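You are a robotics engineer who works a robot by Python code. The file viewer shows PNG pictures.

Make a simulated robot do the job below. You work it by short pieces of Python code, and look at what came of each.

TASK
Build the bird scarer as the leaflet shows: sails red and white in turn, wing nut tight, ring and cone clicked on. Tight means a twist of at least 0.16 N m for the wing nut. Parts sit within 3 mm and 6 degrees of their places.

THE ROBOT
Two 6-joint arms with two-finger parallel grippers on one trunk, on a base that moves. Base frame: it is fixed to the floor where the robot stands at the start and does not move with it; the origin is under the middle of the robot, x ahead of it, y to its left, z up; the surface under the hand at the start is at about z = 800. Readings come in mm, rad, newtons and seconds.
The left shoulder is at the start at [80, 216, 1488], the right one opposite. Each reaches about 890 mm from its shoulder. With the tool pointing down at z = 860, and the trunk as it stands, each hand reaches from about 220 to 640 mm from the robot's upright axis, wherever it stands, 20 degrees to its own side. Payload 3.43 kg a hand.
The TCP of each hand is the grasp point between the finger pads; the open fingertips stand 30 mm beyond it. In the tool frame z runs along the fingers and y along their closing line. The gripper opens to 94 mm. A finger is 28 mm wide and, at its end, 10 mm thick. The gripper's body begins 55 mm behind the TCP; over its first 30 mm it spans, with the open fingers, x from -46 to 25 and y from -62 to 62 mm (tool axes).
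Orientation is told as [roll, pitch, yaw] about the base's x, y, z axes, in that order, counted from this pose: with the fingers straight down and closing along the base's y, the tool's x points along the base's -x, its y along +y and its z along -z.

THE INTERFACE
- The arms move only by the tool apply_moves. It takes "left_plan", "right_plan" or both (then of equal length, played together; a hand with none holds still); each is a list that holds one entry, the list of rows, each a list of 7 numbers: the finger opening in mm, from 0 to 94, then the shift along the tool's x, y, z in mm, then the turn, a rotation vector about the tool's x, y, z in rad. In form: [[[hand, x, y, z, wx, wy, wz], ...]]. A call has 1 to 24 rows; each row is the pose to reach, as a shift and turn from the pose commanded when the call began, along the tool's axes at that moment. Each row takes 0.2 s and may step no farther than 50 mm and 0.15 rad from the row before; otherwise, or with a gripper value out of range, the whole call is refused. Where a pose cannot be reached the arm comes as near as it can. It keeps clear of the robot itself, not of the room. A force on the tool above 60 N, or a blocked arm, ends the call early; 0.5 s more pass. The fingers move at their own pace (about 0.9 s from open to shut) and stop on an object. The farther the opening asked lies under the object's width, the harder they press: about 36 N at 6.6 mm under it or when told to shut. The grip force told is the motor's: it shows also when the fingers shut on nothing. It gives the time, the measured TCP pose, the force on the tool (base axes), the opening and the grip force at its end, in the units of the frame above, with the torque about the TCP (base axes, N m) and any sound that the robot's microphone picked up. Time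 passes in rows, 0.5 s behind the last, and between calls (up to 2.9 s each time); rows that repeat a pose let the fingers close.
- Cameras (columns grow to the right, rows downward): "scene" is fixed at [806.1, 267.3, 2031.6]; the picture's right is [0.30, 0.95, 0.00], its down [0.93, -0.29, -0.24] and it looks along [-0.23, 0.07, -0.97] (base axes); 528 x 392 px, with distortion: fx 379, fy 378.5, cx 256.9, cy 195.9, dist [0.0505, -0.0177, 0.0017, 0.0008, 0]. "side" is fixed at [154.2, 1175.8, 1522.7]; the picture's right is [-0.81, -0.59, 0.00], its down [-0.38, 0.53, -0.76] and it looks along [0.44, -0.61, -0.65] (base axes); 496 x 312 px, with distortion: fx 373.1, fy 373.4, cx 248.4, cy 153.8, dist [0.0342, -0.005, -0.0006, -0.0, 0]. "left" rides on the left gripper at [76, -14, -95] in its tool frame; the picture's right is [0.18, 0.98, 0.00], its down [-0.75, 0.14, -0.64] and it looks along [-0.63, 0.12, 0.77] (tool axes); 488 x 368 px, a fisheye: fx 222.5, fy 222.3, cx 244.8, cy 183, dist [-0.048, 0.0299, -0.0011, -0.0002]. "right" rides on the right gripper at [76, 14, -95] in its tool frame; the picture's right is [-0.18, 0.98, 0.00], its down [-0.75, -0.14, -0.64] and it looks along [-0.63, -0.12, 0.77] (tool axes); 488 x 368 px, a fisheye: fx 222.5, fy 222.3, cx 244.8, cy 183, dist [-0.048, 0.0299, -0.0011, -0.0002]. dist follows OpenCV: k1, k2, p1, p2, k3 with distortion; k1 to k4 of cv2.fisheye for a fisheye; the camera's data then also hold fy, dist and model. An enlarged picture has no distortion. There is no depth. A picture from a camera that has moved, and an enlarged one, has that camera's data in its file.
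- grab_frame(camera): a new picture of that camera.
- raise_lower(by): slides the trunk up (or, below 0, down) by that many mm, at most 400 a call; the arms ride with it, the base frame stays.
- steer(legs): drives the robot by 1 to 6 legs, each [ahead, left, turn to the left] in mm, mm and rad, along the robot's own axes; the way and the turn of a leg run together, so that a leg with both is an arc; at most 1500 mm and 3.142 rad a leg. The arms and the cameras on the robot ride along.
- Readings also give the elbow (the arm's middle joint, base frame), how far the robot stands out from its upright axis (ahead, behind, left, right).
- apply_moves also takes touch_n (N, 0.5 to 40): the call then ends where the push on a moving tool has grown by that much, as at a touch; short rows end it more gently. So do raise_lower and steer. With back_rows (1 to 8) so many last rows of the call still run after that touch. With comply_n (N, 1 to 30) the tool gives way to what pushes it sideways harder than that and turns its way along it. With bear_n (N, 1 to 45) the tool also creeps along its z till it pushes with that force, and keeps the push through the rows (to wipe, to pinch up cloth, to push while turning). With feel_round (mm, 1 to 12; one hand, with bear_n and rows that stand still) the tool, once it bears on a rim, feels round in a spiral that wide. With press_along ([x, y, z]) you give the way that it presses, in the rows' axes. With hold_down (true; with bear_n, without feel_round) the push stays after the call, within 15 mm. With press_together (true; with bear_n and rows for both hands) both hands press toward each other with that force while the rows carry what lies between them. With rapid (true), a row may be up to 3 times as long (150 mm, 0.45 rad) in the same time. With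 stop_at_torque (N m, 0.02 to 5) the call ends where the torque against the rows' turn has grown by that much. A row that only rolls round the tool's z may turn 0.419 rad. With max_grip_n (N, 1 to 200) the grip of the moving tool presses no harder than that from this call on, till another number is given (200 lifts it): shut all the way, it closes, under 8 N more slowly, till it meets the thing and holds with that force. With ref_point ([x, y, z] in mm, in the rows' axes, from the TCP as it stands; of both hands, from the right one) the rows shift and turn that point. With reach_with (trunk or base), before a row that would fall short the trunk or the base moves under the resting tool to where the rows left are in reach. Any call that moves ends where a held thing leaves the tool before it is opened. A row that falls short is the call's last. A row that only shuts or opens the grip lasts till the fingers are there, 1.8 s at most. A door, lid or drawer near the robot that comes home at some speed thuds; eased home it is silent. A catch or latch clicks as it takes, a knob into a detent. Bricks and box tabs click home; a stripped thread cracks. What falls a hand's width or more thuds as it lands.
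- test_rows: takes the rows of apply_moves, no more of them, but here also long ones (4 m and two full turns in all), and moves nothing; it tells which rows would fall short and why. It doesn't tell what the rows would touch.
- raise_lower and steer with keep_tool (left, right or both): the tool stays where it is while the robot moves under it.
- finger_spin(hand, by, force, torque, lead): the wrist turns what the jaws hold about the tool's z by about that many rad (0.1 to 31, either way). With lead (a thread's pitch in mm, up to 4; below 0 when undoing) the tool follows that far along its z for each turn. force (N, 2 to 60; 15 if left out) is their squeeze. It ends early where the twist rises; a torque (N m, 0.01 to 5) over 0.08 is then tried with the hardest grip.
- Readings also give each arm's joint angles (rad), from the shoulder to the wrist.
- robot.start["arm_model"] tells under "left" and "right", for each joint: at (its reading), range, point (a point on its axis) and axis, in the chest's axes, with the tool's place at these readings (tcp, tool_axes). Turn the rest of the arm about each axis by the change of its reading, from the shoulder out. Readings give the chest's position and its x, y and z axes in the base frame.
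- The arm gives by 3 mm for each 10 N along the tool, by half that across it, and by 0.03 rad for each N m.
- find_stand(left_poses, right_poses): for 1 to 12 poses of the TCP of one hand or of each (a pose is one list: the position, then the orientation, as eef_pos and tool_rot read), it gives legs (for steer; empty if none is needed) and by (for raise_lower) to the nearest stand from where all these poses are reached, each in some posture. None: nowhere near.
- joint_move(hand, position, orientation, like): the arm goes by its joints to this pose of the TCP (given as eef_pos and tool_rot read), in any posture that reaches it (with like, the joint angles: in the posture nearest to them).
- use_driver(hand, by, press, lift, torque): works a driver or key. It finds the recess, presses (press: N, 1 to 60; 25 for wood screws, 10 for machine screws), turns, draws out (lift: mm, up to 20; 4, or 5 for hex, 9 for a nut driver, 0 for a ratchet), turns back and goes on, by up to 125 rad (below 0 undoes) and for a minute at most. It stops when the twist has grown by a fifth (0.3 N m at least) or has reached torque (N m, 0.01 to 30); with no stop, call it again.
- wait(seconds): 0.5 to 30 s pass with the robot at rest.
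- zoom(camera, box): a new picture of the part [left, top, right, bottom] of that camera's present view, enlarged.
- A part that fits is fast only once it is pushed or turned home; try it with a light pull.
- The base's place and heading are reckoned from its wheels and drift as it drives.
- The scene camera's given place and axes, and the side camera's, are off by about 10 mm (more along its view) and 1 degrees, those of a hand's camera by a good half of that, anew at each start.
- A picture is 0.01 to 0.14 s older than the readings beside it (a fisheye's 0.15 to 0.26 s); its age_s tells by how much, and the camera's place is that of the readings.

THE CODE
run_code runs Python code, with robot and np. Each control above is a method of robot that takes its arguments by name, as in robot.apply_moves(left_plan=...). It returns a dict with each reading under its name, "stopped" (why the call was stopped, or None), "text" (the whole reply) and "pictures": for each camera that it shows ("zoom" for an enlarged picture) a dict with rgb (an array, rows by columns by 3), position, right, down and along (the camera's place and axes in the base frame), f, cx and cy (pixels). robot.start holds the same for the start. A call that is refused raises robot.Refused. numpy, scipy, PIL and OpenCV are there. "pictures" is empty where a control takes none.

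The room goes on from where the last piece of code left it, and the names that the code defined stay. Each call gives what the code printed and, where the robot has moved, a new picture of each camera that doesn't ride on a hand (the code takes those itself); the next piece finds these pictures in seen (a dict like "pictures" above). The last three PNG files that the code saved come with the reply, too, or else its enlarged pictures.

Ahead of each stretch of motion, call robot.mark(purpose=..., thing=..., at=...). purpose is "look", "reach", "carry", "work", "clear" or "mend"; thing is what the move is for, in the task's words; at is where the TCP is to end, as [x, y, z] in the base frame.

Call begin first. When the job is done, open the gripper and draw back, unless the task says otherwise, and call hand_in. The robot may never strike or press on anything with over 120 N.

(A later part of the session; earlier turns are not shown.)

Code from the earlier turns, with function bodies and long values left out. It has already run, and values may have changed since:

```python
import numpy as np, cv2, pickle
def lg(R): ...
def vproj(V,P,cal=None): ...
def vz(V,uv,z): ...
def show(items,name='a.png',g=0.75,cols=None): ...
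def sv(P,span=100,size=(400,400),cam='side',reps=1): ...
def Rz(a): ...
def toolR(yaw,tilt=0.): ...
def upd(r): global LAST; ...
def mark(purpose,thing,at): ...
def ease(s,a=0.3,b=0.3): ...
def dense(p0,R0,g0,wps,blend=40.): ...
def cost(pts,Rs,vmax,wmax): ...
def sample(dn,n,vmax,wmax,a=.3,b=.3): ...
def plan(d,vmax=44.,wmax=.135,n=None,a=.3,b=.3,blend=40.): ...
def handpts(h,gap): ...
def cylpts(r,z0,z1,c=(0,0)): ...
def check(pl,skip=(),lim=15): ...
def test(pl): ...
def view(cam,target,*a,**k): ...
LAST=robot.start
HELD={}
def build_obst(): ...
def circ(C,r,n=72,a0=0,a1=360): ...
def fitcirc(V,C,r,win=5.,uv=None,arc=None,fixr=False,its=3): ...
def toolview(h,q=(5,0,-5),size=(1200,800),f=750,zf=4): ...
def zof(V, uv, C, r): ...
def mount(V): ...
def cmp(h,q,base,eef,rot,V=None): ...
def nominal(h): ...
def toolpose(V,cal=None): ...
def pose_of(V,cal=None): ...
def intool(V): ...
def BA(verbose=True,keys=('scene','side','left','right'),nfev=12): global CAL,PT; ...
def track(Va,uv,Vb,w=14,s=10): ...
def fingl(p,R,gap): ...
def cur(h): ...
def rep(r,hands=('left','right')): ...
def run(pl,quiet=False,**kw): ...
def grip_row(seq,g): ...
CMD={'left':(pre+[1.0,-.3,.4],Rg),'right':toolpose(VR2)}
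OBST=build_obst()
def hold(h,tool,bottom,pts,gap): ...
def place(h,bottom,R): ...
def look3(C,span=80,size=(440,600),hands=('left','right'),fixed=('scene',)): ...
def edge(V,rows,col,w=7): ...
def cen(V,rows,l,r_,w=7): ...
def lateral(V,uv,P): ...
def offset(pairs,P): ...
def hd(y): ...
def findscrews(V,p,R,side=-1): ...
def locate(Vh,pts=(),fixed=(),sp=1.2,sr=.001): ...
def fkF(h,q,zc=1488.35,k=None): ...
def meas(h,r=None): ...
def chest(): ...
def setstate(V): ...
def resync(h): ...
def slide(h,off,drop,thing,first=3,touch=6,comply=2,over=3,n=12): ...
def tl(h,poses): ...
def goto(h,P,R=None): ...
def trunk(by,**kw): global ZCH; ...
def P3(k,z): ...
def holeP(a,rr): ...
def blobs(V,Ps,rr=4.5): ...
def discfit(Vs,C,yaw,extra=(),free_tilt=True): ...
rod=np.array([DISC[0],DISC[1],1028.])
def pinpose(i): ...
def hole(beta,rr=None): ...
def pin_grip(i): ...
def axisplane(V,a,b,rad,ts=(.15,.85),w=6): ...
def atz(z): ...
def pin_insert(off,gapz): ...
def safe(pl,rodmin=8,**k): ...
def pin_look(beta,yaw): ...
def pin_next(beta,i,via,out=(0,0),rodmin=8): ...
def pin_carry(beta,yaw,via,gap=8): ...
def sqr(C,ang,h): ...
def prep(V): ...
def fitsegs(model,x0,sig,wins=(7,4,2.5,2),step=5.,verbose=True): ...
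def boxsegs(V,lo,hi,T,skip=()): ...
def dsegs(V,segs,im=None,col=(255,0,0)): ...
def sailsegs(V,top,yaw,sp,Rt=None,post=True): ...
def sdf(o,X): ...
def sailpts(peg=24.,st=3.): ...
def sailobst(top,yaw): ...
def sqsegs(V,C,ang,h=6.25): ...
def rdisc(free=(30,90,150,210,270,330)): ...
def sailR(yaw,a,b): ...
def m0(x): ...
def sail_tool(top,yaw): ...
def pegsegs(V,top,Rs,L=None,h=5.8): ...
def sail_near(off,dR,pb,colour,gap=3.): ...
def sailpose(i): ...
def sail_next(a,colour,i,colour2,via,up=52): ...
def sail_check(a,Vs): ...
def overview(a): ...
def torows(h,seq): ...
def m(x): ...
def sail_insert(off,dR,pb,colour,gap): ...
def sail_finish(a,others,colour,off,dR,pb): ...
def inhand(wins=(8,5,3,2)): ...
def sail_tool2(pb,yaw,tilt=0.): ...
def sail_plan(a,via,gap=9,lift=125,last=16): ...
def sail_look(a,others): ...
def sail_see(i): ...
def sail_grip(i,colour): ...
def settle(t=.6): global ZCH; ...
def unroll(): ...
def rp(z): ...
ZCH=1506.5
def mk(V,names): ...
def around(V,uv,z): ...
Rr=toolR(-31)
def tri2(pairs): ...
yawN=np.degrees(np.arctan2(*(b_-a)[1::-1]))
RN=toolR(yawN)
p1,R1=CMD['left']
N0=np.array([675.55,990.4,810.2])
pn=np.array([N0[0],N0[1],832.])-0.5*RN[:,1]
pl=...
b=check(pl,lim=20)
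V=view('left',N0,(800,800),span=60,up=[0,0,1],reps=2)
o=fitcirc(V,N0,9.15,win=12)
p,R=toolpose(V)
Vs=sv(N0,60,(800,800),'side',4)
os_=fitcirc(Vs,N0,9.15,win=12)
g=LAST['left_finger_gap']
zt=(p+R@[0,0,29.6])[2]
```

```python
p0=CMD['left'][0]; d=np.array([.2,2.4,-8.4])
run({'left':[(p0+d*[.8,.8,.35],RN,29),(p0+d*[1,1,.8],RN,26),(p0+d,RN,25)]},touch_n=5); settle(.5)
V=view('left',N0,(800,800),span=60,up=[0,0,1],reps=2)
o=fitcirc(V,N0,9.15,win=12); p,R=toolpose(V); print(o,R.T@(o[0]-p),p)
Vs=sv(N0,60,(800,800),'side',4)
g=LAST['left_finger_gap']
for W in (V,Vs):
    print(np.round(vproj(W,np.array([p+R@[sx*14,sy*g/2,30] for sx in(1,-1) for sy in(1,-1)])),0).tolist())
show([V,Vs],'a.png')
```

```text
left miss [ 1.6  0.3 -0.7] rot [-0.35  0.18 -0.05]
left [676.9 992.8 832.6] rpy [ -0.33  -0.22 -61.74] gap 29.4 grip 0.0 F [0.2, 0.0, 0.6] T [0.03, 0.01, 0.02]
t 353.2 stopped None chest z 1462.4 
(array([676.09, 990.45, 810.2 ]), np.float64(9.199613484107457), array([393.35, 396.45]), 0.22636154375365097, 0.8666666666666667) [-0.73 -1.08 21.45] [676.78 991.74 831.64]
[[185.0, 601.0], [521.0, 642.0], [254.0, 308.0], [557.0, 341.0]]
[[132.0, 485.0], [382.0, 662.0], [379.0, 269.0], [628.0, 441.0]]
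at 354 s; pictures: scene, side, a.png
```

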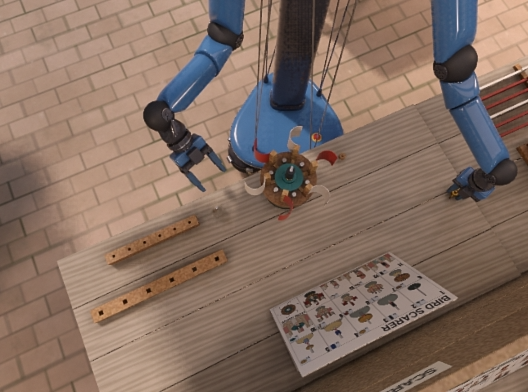

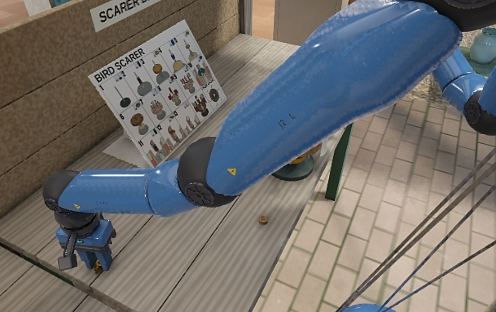

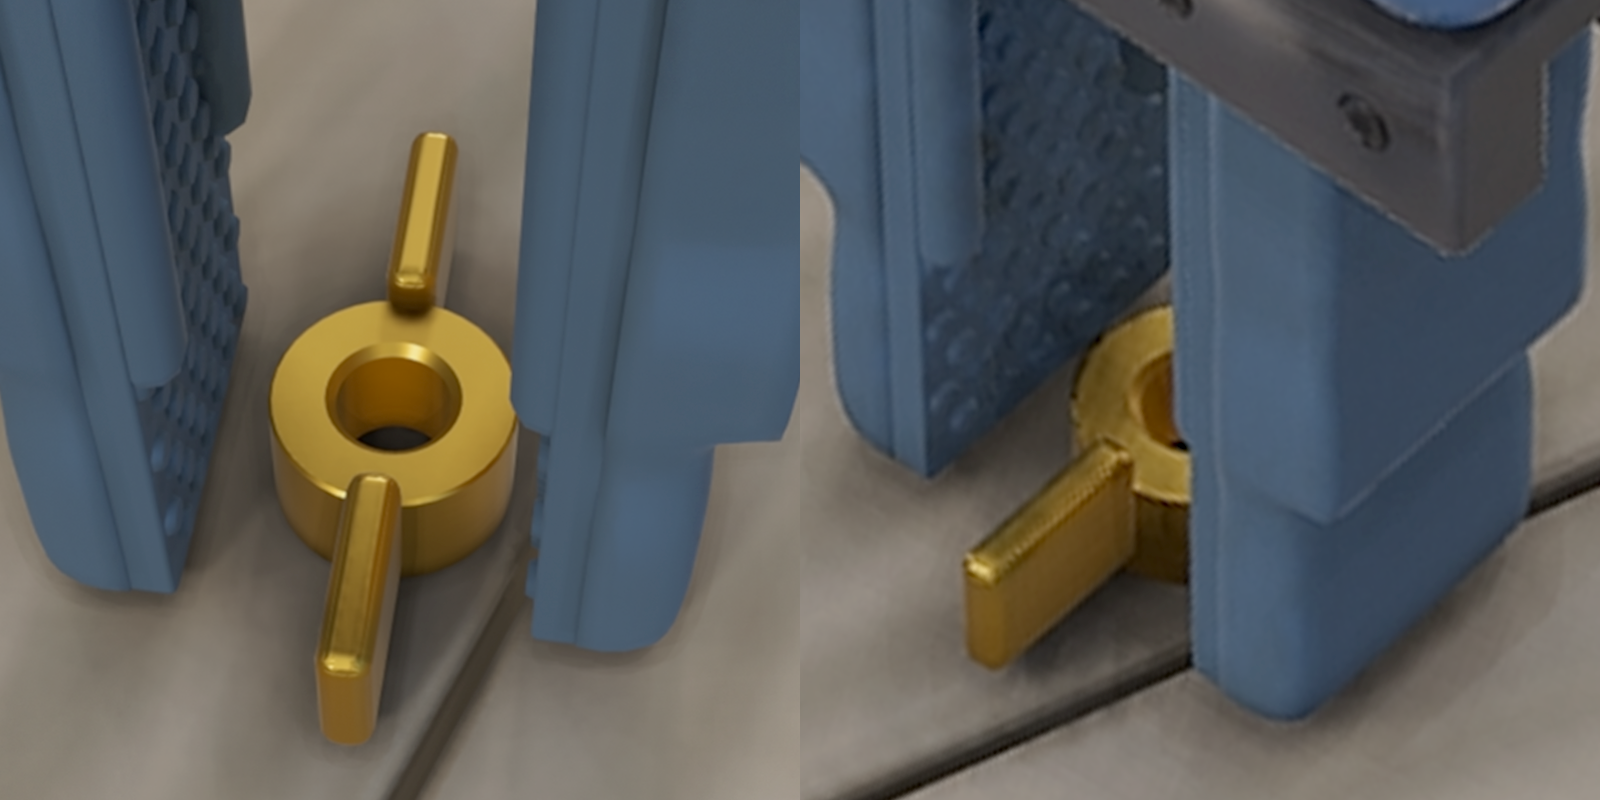

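```python
p0=CMD['left'][0]
run({'left':[(p0,RN,0)]},max_grip_n=22)
V=view('left',N0,(800,800),span=60,up=[0,0,1],reps=2)
o=fitcirc(V,N0,9.15,win=12); tp=toolpose(V); p,R=tp; nuttop_t=R.T@(o[0]-p); print(o,nuttop_t,p)
oh=fitcirc(V,N0,5.0,win=10); print(oh,R.T@(oh[0]-p))
show([V],'a.png')
```

```text
left miss [ 1.3  0.2 -1. ] rot [-0.37  0.24 -0.05]
left [676.6 992.7 832.3] rpy [ -0.38  -0.21 -61.74] gap 17.7 grip 20.8 F [0.8, -0.4, 1.4] T [0.0, 0.03, 0.01]
t 354.7 stopped None chest z 1462.4 {'left_mean force': [-0.09, 0.06, 0.32], 'right_mean force': [0.14, 0.05, 0.17]}
(array([675.95, 990.18, 810.2 ]), np.float64(9.393414968541082), array([396.93, 395.06]), 0.5157611113686759, 0.4166666666666667) [-1.87 -1.62 22.11] [676.59 992.74 832.29]
(array([675.37, 991.36, 810.2 ]), np.float64(4.59551934262314), array([393.93, 409.12]), 0.4603230264090374, 0.5333333333333333) [-0.56 -1.58 22.1 ]
at 355 s; pictures: scene, side, a.png
```

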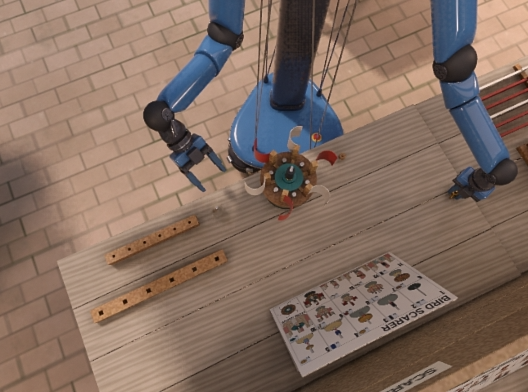

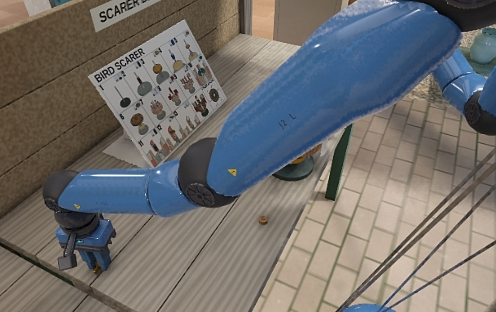

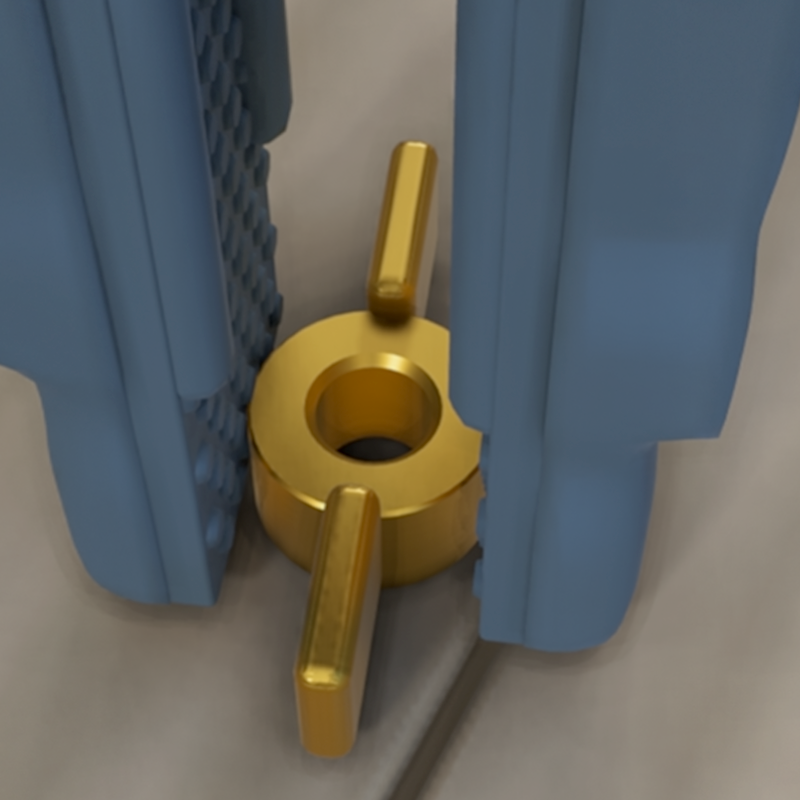

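```python
oh=fitcirc(V,N0,5.1,win=6,uv=np.array([373.,407])); nuttop_t=R.T@(oh[0]-p); print(oh,nuttop_t)
wd=np.array([np.cos(np.radians(yawN)),np.sin(np.radians(yawN)),0])
pts=np.vstack([cylpts(9.2,0,10),np.array([wd*s+[0,0,z] for s in(-25,-17,17,25) for z in(2,12.3)])])
hold('left',tp,np.array([oh[0][0],oh[0][1],800.25]),pts,17.7); print(HELD['left']['b'])
mark('carry','wing nut',[511.8,462.2,1058])
trunk(45); settle(.5); print(ZCH,meas('left')[0],CMD['left'][0],LAST['left_finger_gap'])
R5=toolR(105); ph=np.array([511.3,461.9,1065.5])
p0=CMD['left'][0]
pl=plan({'left':[(p0+[-8,-25,45],toolR(-45),0),(np.array([630,800,1010.]),toolR(0),0),(np.array([610,650,1056.]),toolR(42),0),(np.array([575,545,1067.]),toolR(78),0),(ph,R5,0)]},vmax=44,wmax=.148,a=.15,b=.2)
print(len(pl['left']))
b=check(pl,lim=25); test(pl)
print(np.round([np.linalg.norm(lg(a[1].T@b_[1])) for a,b_ in zip(pl['left'],pl['left'][1:])],3))
```

```text
(array([676.74, 992.14, 810.2 ]), np.float64(5.132447283878974), array([372.89, 407.17]), 0.18531979847835767, 1.0) [-0.52  0.   22.09]
[-0.48  0.07 32.04]
trunk [56.7, 671.5, 1508.2] [-839.0, 1.0] None
1506.6 [675.99 992.54 876.78] [675.31 992.56 878.3 ] 17.7
24
left rows 24 ik err 0.0 margin 0.04 maxdq 0.21 q [-0.58  0.43  1.51  0.   -1.94  2.7 ] | near: fing-rod 7.4@22, held-rod 5.4@23
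every row is in reach
[0.07 0.11 0.14 0.14 0.14 0.14 0.14 0.14 0.14 0.14 0.14 0.14 0.14 0.14 0.14 0.14 0.14 0.14 0.14 0.11 0.08 0.05 0.02]
at 356 s; pictures: scene, side
```

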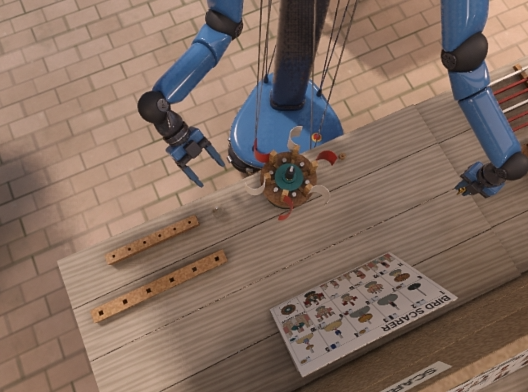

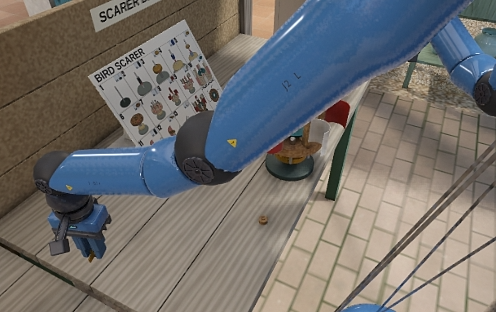

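```python
run(pl); settle(.5)
p,R=meas('left'); print(p+R@HELD['left']['b'])
L=look3(np.array([rod[0],rod[1],1030.]),span=60,size=(600,700),fixed=('side',))
show(list(L.values()),'a.png',cols=3)
```

```text
left miss [1.5 2.3 0.4] rot [-0.23  0.   -0.27]
left [ 512.8  464.2 1065.9] rpy [  0.06   0.22 104.73] gap 17.7 grip 20.7 F [-0.2, 0.1, 0.2] T [0.0, -0.03, 0.01]
t 361.6 stopped None chest z 1506.6 
[ 512.84  464.26 1034.47]
at 362 s; pictures: scene, side, a.png
```

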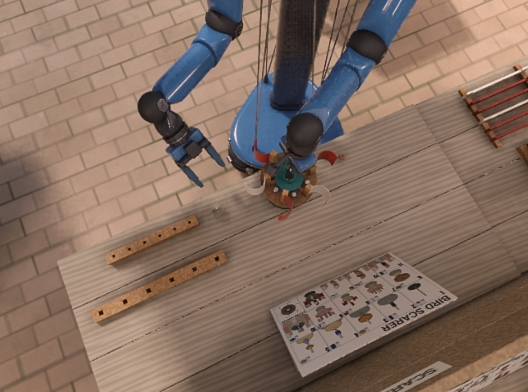

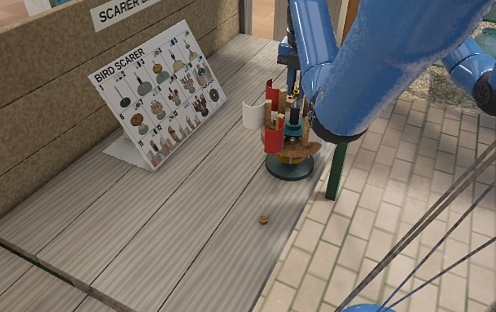

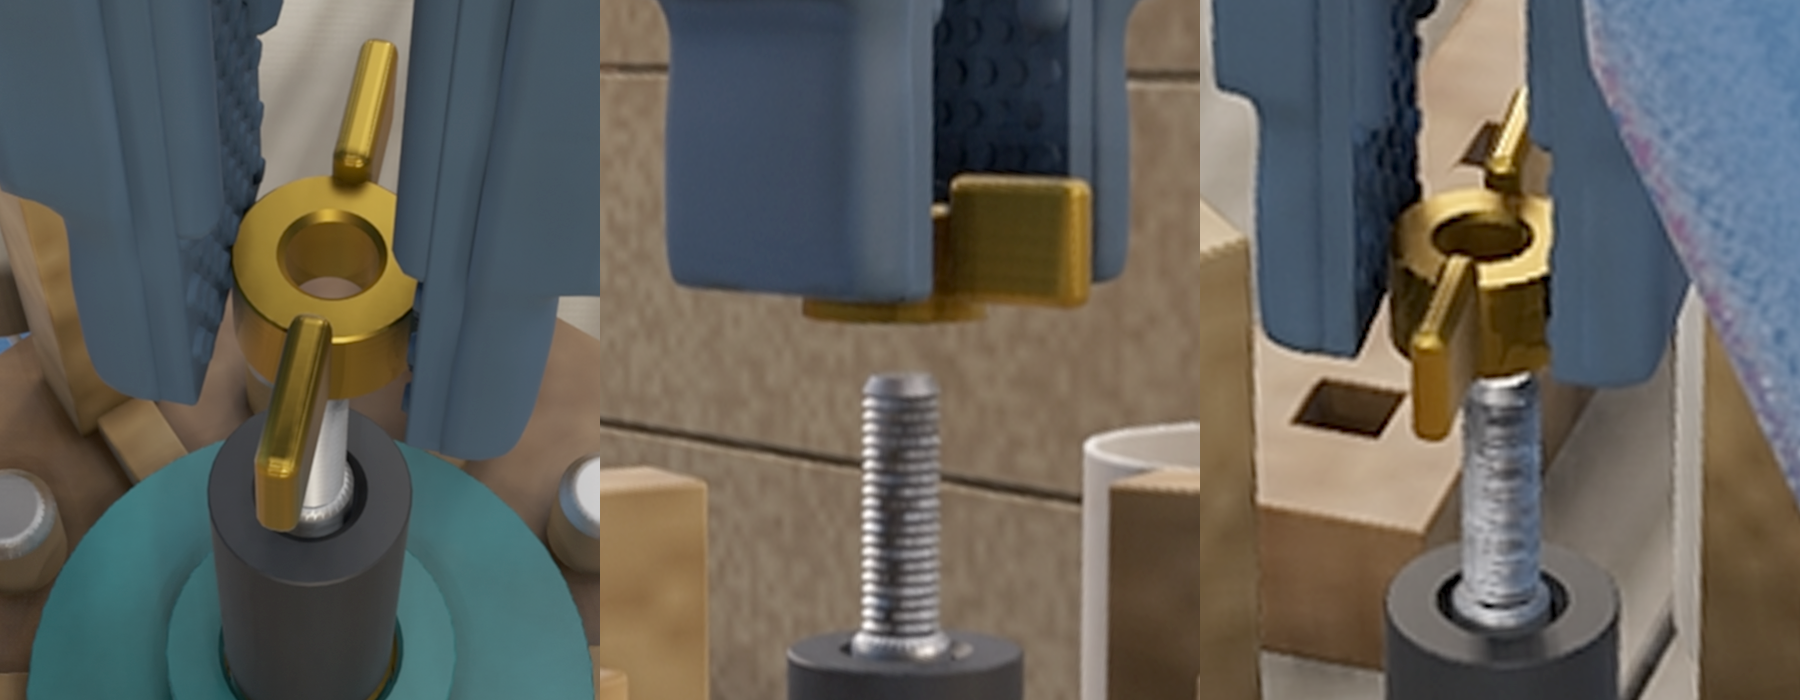

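```python
p0=CMD['left'][0]; d=np.array([-.7,-2.3,-3.0])
run({'left':[(p0+d*[.7,.7,.5],R5,0),(p0+d,R5,0)]},touch_n=3); settle(.5)
p,R=meas('left'); print(p+R@HELD['left']['b'])
L=look3(np.array([rod[0],rod[1],1030.]),span=60,size=(600,700),fixed=('side',))
show(list(L.values()),'a.png',cols=3)
```

```text
left miss [1.  1.4 0.7] rot [-0.27 -0.03 -0.44]
left [ 511.6  461.  1063.2] rpy [  0.04   0.27 104.56] gap 17.7 grip 20.1 F [0.8, 0.0, 0.0] T [0.02, -0.01, 0.01]
t 363.0 stopped None chest z 1506.6 
[ 511.76  460.96 1031.12]
at 364 s; pictures: scene, side, a.png
```

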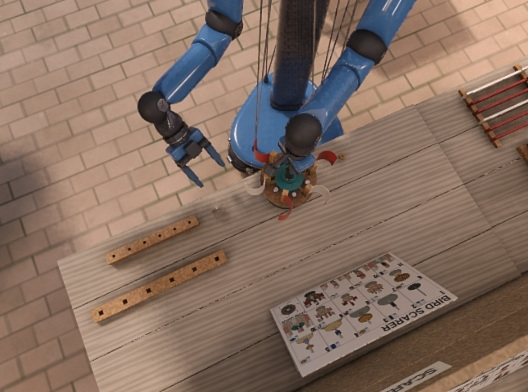

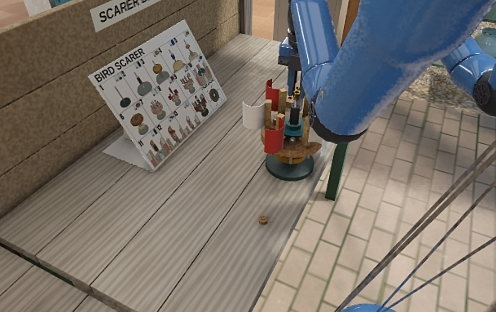

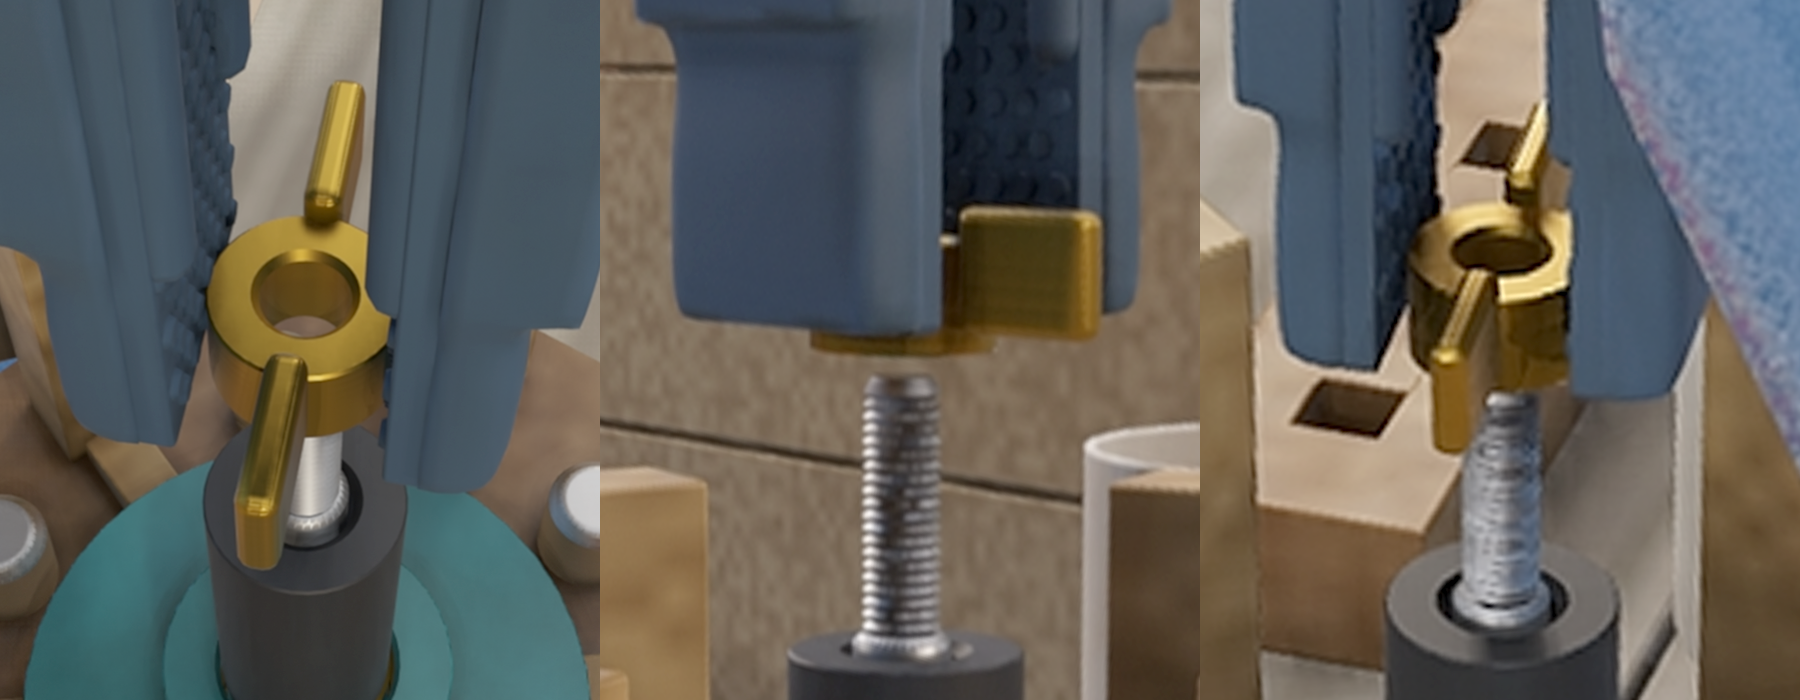

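```python
p0=CMD['left'][0]; z0=meas('left')[0][2]
seq=[(p0+[0,.25*min(1,z/3),-z],R5,0) for z in (1.2,2.5,4,5.5,7,9,11,13.5,16,19,22,25,27,29,31)]
r=run({'left':seq},touch_n=3.5); print('down',z0-meas('left')[0][2])
p,R=meas('left'); print(p+R@HELD['left']['b'])
L=look3(np.array([rod[0],rod[1],1020.]),span=60,size=(600,700),fixed=('side',))
show(list(L.values()),'a.png',cols=3)
```

```text
left miss [ 0.5  1.4 27.8] rot [-0.24 -0.07 -0.36]
left [ 511.1  461.2 1059.3] rpy [ -0.01   0.25 104.64] gap 17.7 grip 20.5 F [1.1, 0.4, 0.3] T [0.04, 0.0, -0.01]
t 365.0 stopped stopped in row 5 (left hand): the force on the tool changed by as much as was asked; the commanded pose now lies on the row's line, as far along as the tool got chest z 1506.6 
down 3.8413071905270044
[ 510.91  461.53 1027.27]
at 365 s; pictures: scene, side, a.png
```

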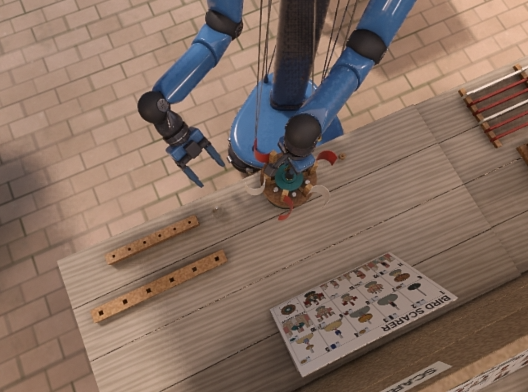

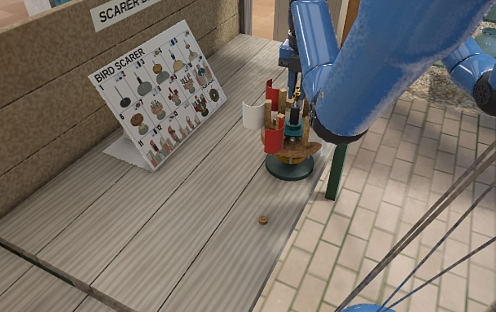

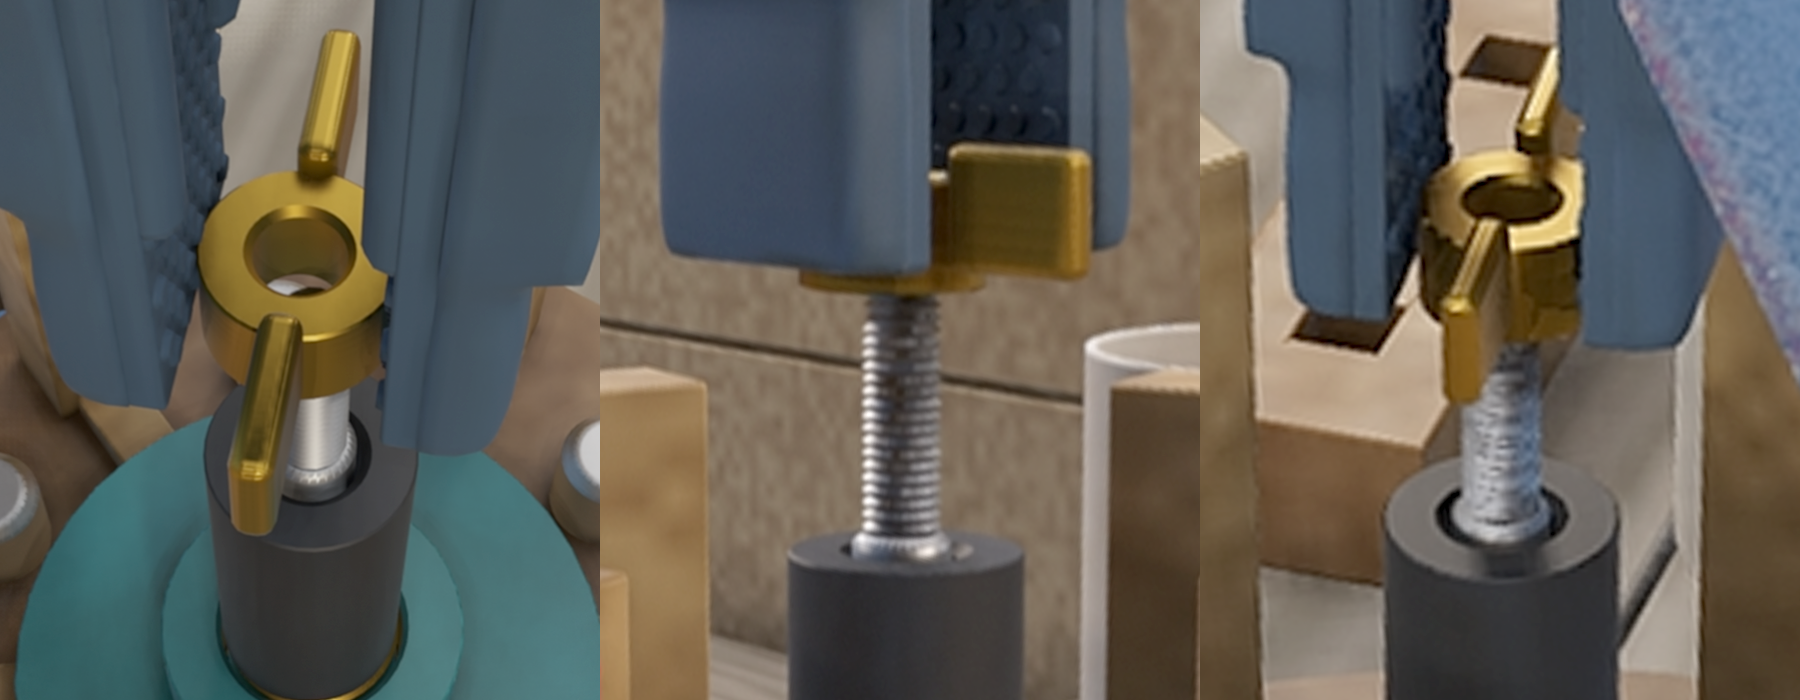

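```python
print(CMD['left'][0],p0,meas('left')[0]); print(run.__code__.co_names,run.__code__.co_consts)
print(offset([(L['left'],np.array([300.,250]),np.array([311.,250])),(L['right'],np.array([290.5,280]),np.array([302.,310])),(L['side'],np.array([311.,200]),np.array([301.,400]))],np.array([rod[0],rod[1],1028.])))
```

```text
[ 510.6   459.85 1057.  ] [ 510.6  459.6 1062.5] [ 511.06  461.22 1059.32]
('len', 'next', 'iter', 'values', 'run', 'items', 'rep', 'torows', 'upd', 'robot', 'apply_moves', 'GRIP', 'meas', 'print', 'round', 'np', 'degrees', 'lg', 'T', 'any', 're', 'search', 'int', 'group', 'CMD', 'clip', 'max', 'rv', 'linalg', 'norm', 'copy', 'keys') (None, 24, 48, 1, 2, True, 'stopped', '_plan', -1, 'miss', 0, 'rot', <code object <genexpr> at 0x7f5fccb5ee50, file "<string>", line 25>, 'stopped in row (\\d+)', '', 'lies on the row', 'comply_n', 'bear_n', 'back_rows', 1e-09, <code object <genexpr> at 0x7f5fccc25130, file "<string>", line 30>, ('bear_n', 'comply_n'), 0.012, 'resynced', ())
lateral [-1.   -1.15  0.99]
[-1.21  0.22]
at 365 s; pictures: none, as the robot has not moved
```

```python
p0=CMD['left'][0]; z0=meas('left')[0][2]
run({'left':[(p0+[1.2,-.1,0],R5,0)]}); 
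L=look3(np.array([rod[0],rod[1],1020.]),span=60,size=(600,700),fixed=('side',))
show(list(L.values()),'a.png',cols=3)
```

```text
left miss [-0.2  1.3  2.4] rot [-0.23  0.   -0.44]
left [ 511.6  461.  1059.4] rpy [  0.06   0.22 104.56] gap 17.7 grip 20.6 F [-0.1, 0.1, -0.9] T [-0.02, 0.01, -0.01]
t 365.4 stopped None chest z 1506.6
at 365 s; pictures: scene, side, a.png
```

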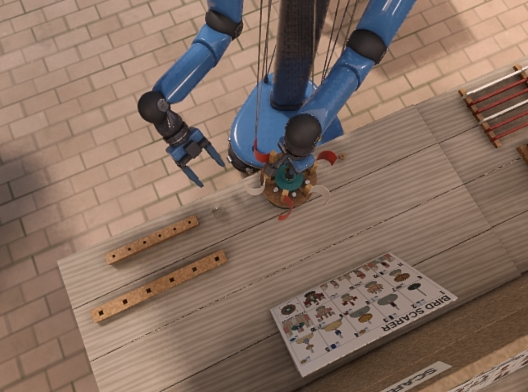

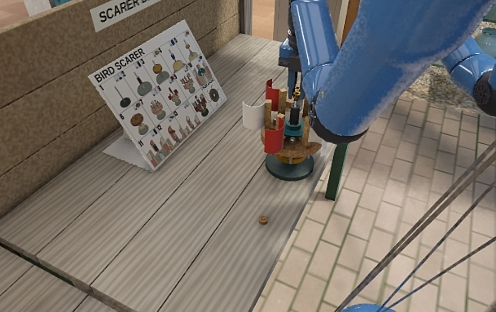

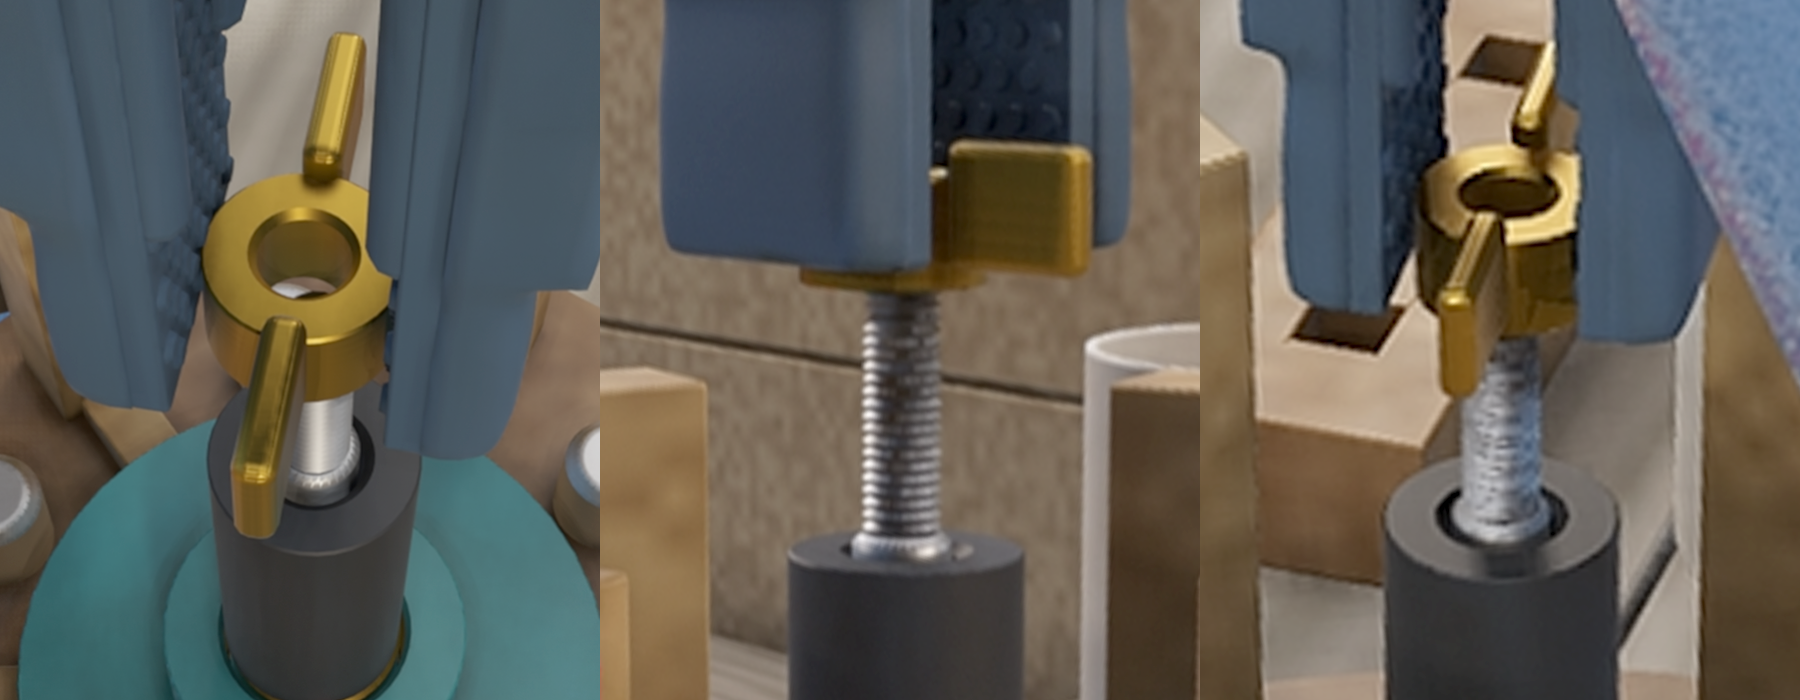

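```python
p0=CMD['left'][0]; z0=meas('left')[0][2]
s=np.array([1.0,-.3,0])
seq=[(p0+s-[0,0,z],R5,0) for z in (.2,1,2,3,4,5.5,7,9,11,13.5,16,19,22,25,27,29)]
r=run({'left':seq},touch_n=5,comply_n=1.5); print('down',z0-meas('left')[0][2])
p,R=meas('left'); print(p+R@HELD['left']['b'])
L=look3(np.array([rod[0],rod[1],1020.]),span=60,size=(600,700),fixed=('side',))
show(list(L.values()),'a.png',cols=3)
```

```text
left miss [-0.6  0.9 31.4] rot [-0.27 -0.03 -0.44]
left resynced
left [ 512.2  460.3 1059.4] rpy [  0.04   0.27 104.56] gap 17.7 grip 20.5 F [-1.1, 0.9, 1.4] T [0.05, 0.01, 0.03]
t 366.9 stopped stopped in row 5 (left hand): the force on the tool changed by as much as was asked; the commanded pose now lies on the row's line, as far along as the tool got chest z 1506.6 
down -0.05593344469002659
[ 512.03  460.63 1027.38]
at 367 s; pictures: scene, side, a.png
```

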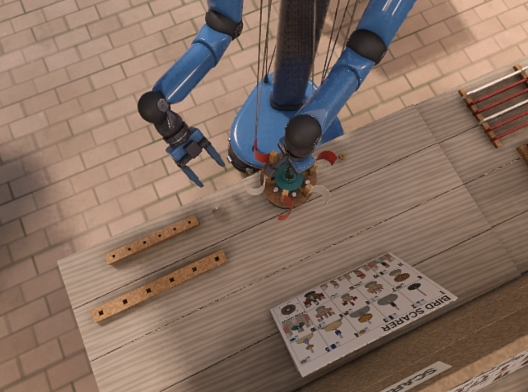

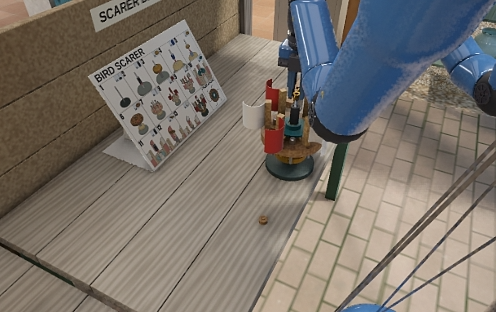

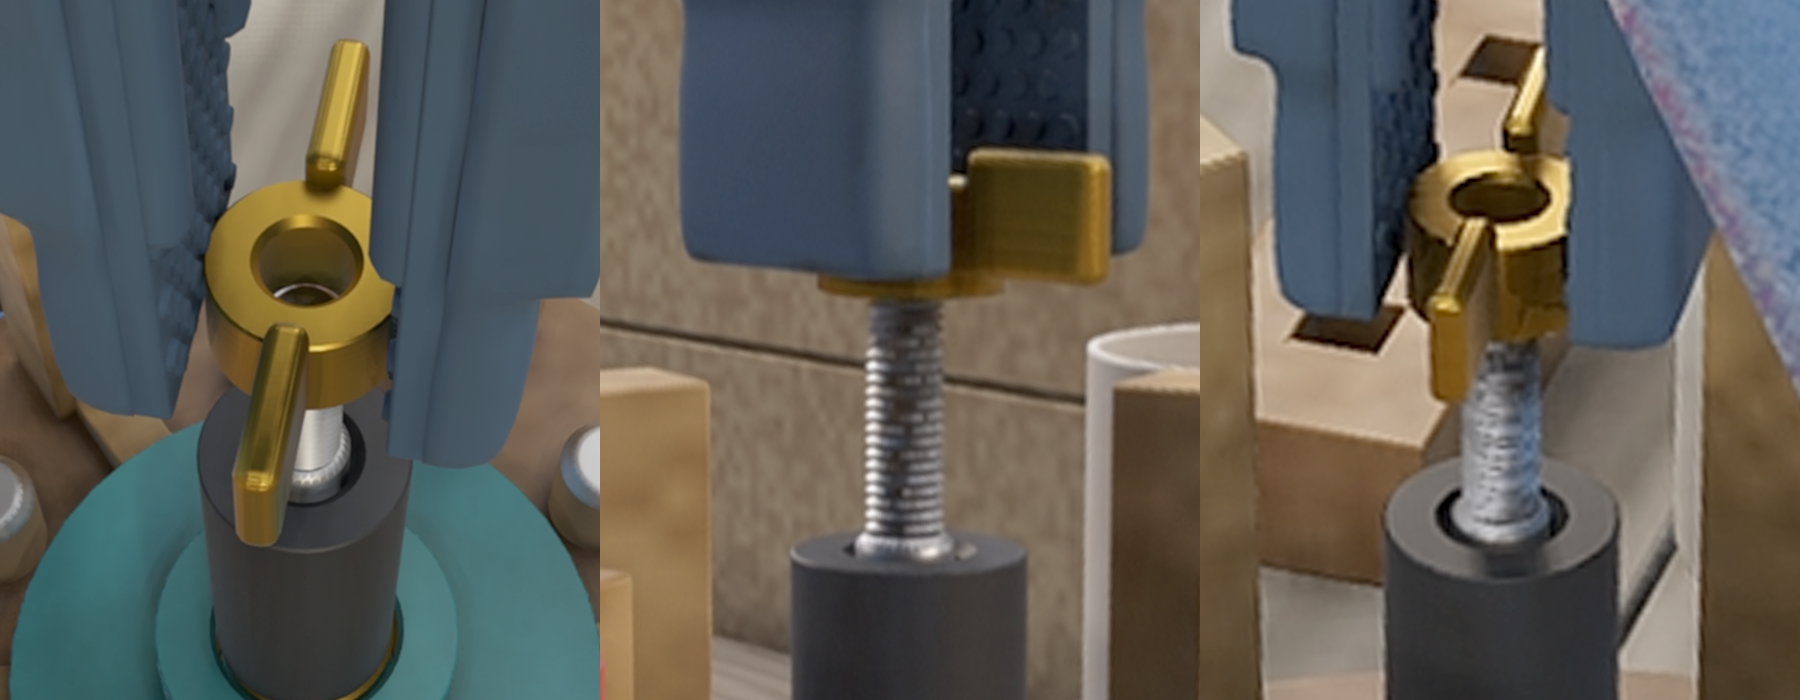

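```python
def nutz():
    W=view('right',np.array([rod[0],rod[1],1015.]),(600,700),span=60,up=[0,0,1],reps=2); return W
def turn_rows(angs,g=0,dz=None):
    return [[float(g),0.,0.,0. if dz is None else float(dz[i]),0.,0.,float(a)] for i,a in enumerate(angs)]
def after(r):
    upd(r); p,R=meas('left'); y=np.degrees(np.arctan2(-R[1,0],-R[0,0]))
    print(np.round(p,1),'yaw %.1f'%y,'q7',r['left_joint angles'][6],'gap',r['left_finger_gap'],'grip',r['left_gripper_force'],'F',r['left_wrist_force'],'T',r['left_ft_torque'],'t',r['time_s'],r['stopped'],{k:v for k,v in r.items() if k in('heard','left_mean force')})
    return p,R
Wn=[nutz()]
mark('work','wing nut',[511.8,461,1033])
angs=np.cumsum([0,.12,.24]+[.34]*14+[.24,.12]); print(angs[-1])
r=robot.apply_moves(left_plan=[turn_rows(angs)],bear_n=4,comply_n=1.5,stop_at_torque=.15)
after(r); print(r['text'].split('\n')[-3:])
Wn.append(nutz())
L=look3(np.array([rod[0],rod[1],1020.]),span=60,size=(600,700),fixed=('side',))
show([L['left'],Wn[-1],L['side']],'a.png',cols=3)
```

```text
5.4799999999999995
[ 511.5  461.4 1039.3] yaw 150.6 q7 -2.787 gap 17.7 grip 20.9 F [0.8, 1.1, 2.3] T [-0.02, -0.05, 0.01] t 371.2 None {}
['stands out: [598.0, 394.0, 381.0, 460.0]', 'chest position: [56.4, 671.7, 1506.6]', 'chest axes: [[0.9602, -0.2795, -0.0004], [0.2795, 0.9602, -0.0001], [0.0004, 0.0, 1.0]]']
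at 371 s; pictures: scene, side, a.png
```

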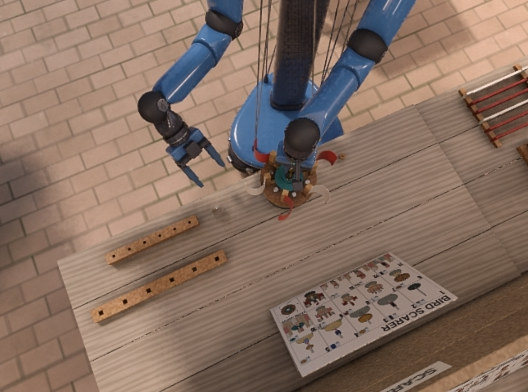

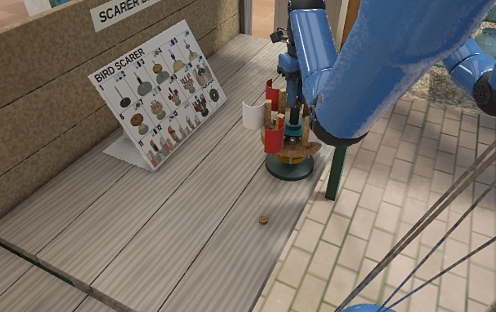

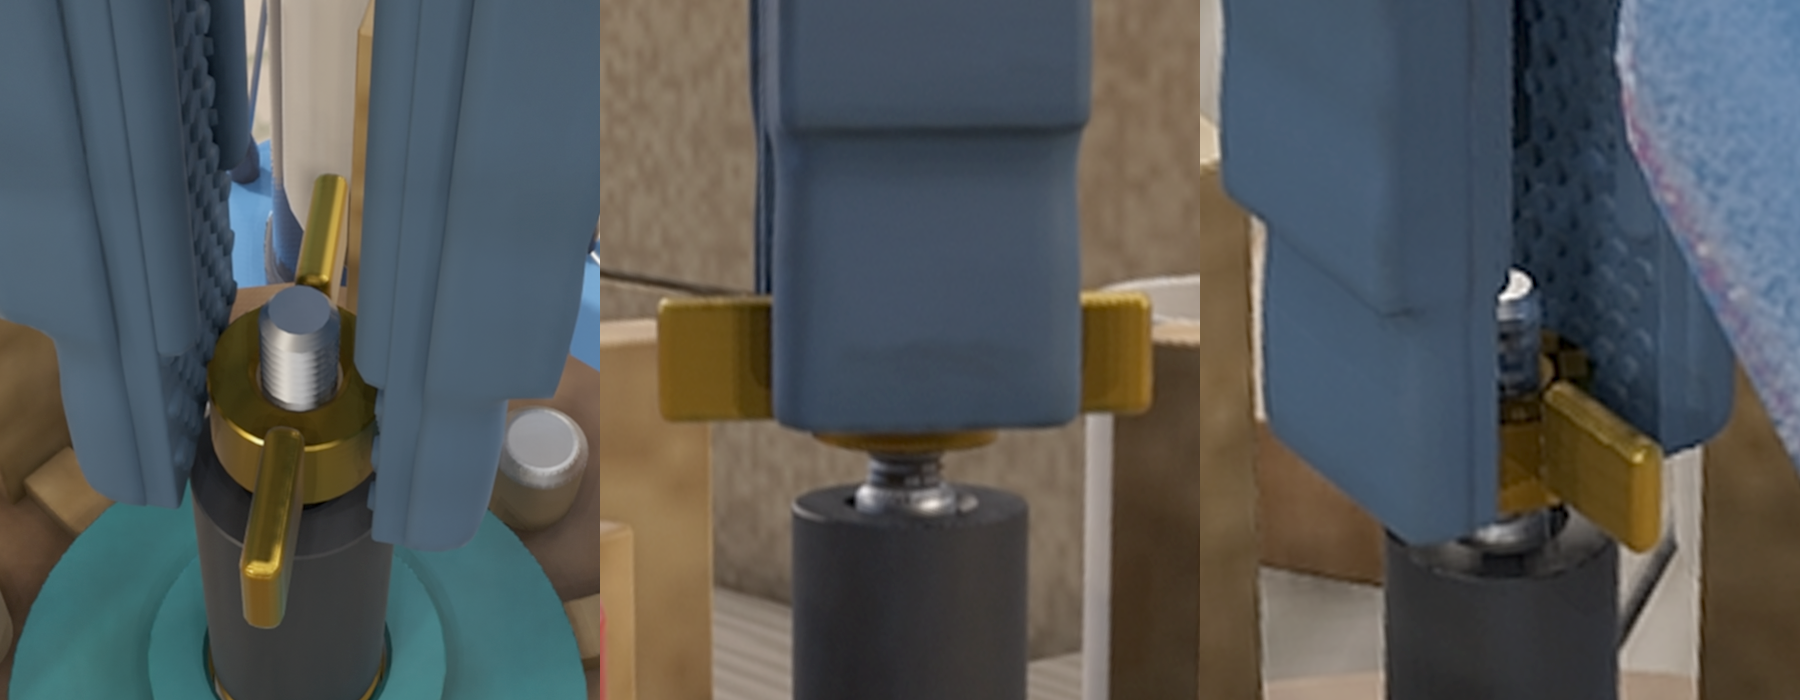

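```python
def rodoff(show_=False):
    p,R=meas('left')
    C=np.array([p[0],p[1],1029.3])
    V=view('left',C-[0,0,8],(600,600),span=50,up=[0,0,1],reps=2); p,R=toolpose(V)
    return V,p,R
V,p,R=rodoff()
show([V,Wn[0],Wn[1]],'a.png',cols=3)
print(p,R)
```

```text
[ 511.45  461.41 1039.31] [[ 0.87 -0.49  0.  ]
 [-0.49 -0.87 -0.  ]
 [ 0.    0.   -1.  ]]
at 371 s; pictures: a.png
```

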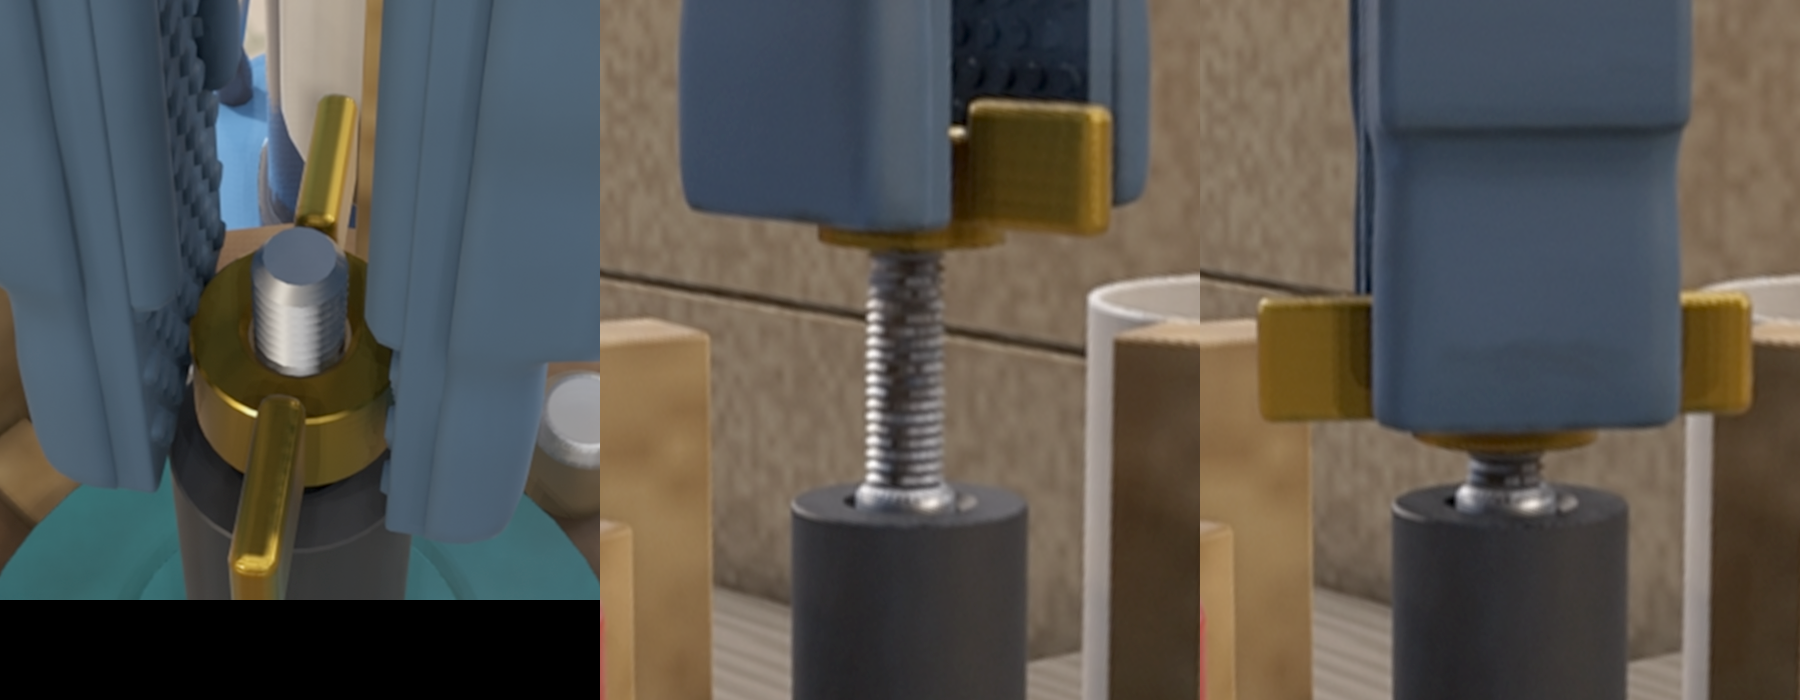

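```python
C=p+R@nuttop_t
oo=fitcirc(V,C,9.15,win=8); print(oo,R.T@(oo[0]-p))
for zt_ in (1028.5,1029.3,1030):
    ot=fitcirc(V,np.array([p[0],p[1],zt_]),3.0,win=6,uv=np.array([299.,256])); print(ot,R.T@(ot[0]-p))
print(R.T@(np.ravel(vz(V,np.array([254.,560]),p[2]-19.8))-p), R.T@(np.ravel(vz(V,np.array([337.,99]),p[2]-19.8))-p))
```

```text
(array([ 511.38,  461.34, 1017.22]), np.float64(9.124843630065515), array([298.54, 326.93]), 0.40868646822411475, 0.7833333333333333) [-0.13  0.05 22.09]
(array([ 512.25,  461.12, 1028.5 ]), np.float64(2.920976902353514), array([299.46, 255.38]), 0.22698481122738626, 0.9583333333333334) [ 0.78 -0.16 10.82]
(array([ 512.82,  460.92, 1029.3 ]), np.float64(2.899149400818674), array([299.46, 255.37]), 0.22640175426809903, 0.9583333333333334) [ 1.38 -0.27 10.02]
(array([ 513.32,  460.75, 1030.  ]), np.float64(2.8807338067599737), array([299.48, 255.37]), 0.22962599118263882, 0.9583333333333334) [ 1.9  -0.36  9.32]
[23.28 -0.65 19.91] [-24.45   0.76  19.69]
at 371 s; pictures: none, as the robot has not moved
```

```python
W=nutz(); print(LAST['left_tool_rot'],LAST['left_joint angles'],LAST['time_s'])
p,R=meas('left')
print(np.round(vproj(W,np.array([p+R@[sx*14,sy*y,30] for y in (9,19) for sy in(1,-1) for sx in(1,-1) ])),0).tolist(), vproj(W,p+R@[0,0,32]))
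show([Wn[1],W],'a.png',cols=2)
```

```text
[0.001, 0.005, 2.634] [-0.579, 0.41, 0.0, 1.452, 0.0, -1.857, -2.787] 371.2
[[452.0, 419.0], [165.0, 422.0], [439.0, 391.0], [168.0, 393.0], [460.0, 436.0], [163.0, 439.0], [433.0, 376.0], [169.0, 378.0]] [[306.21 425.29]]
at 371 s; pictures: a.png
```

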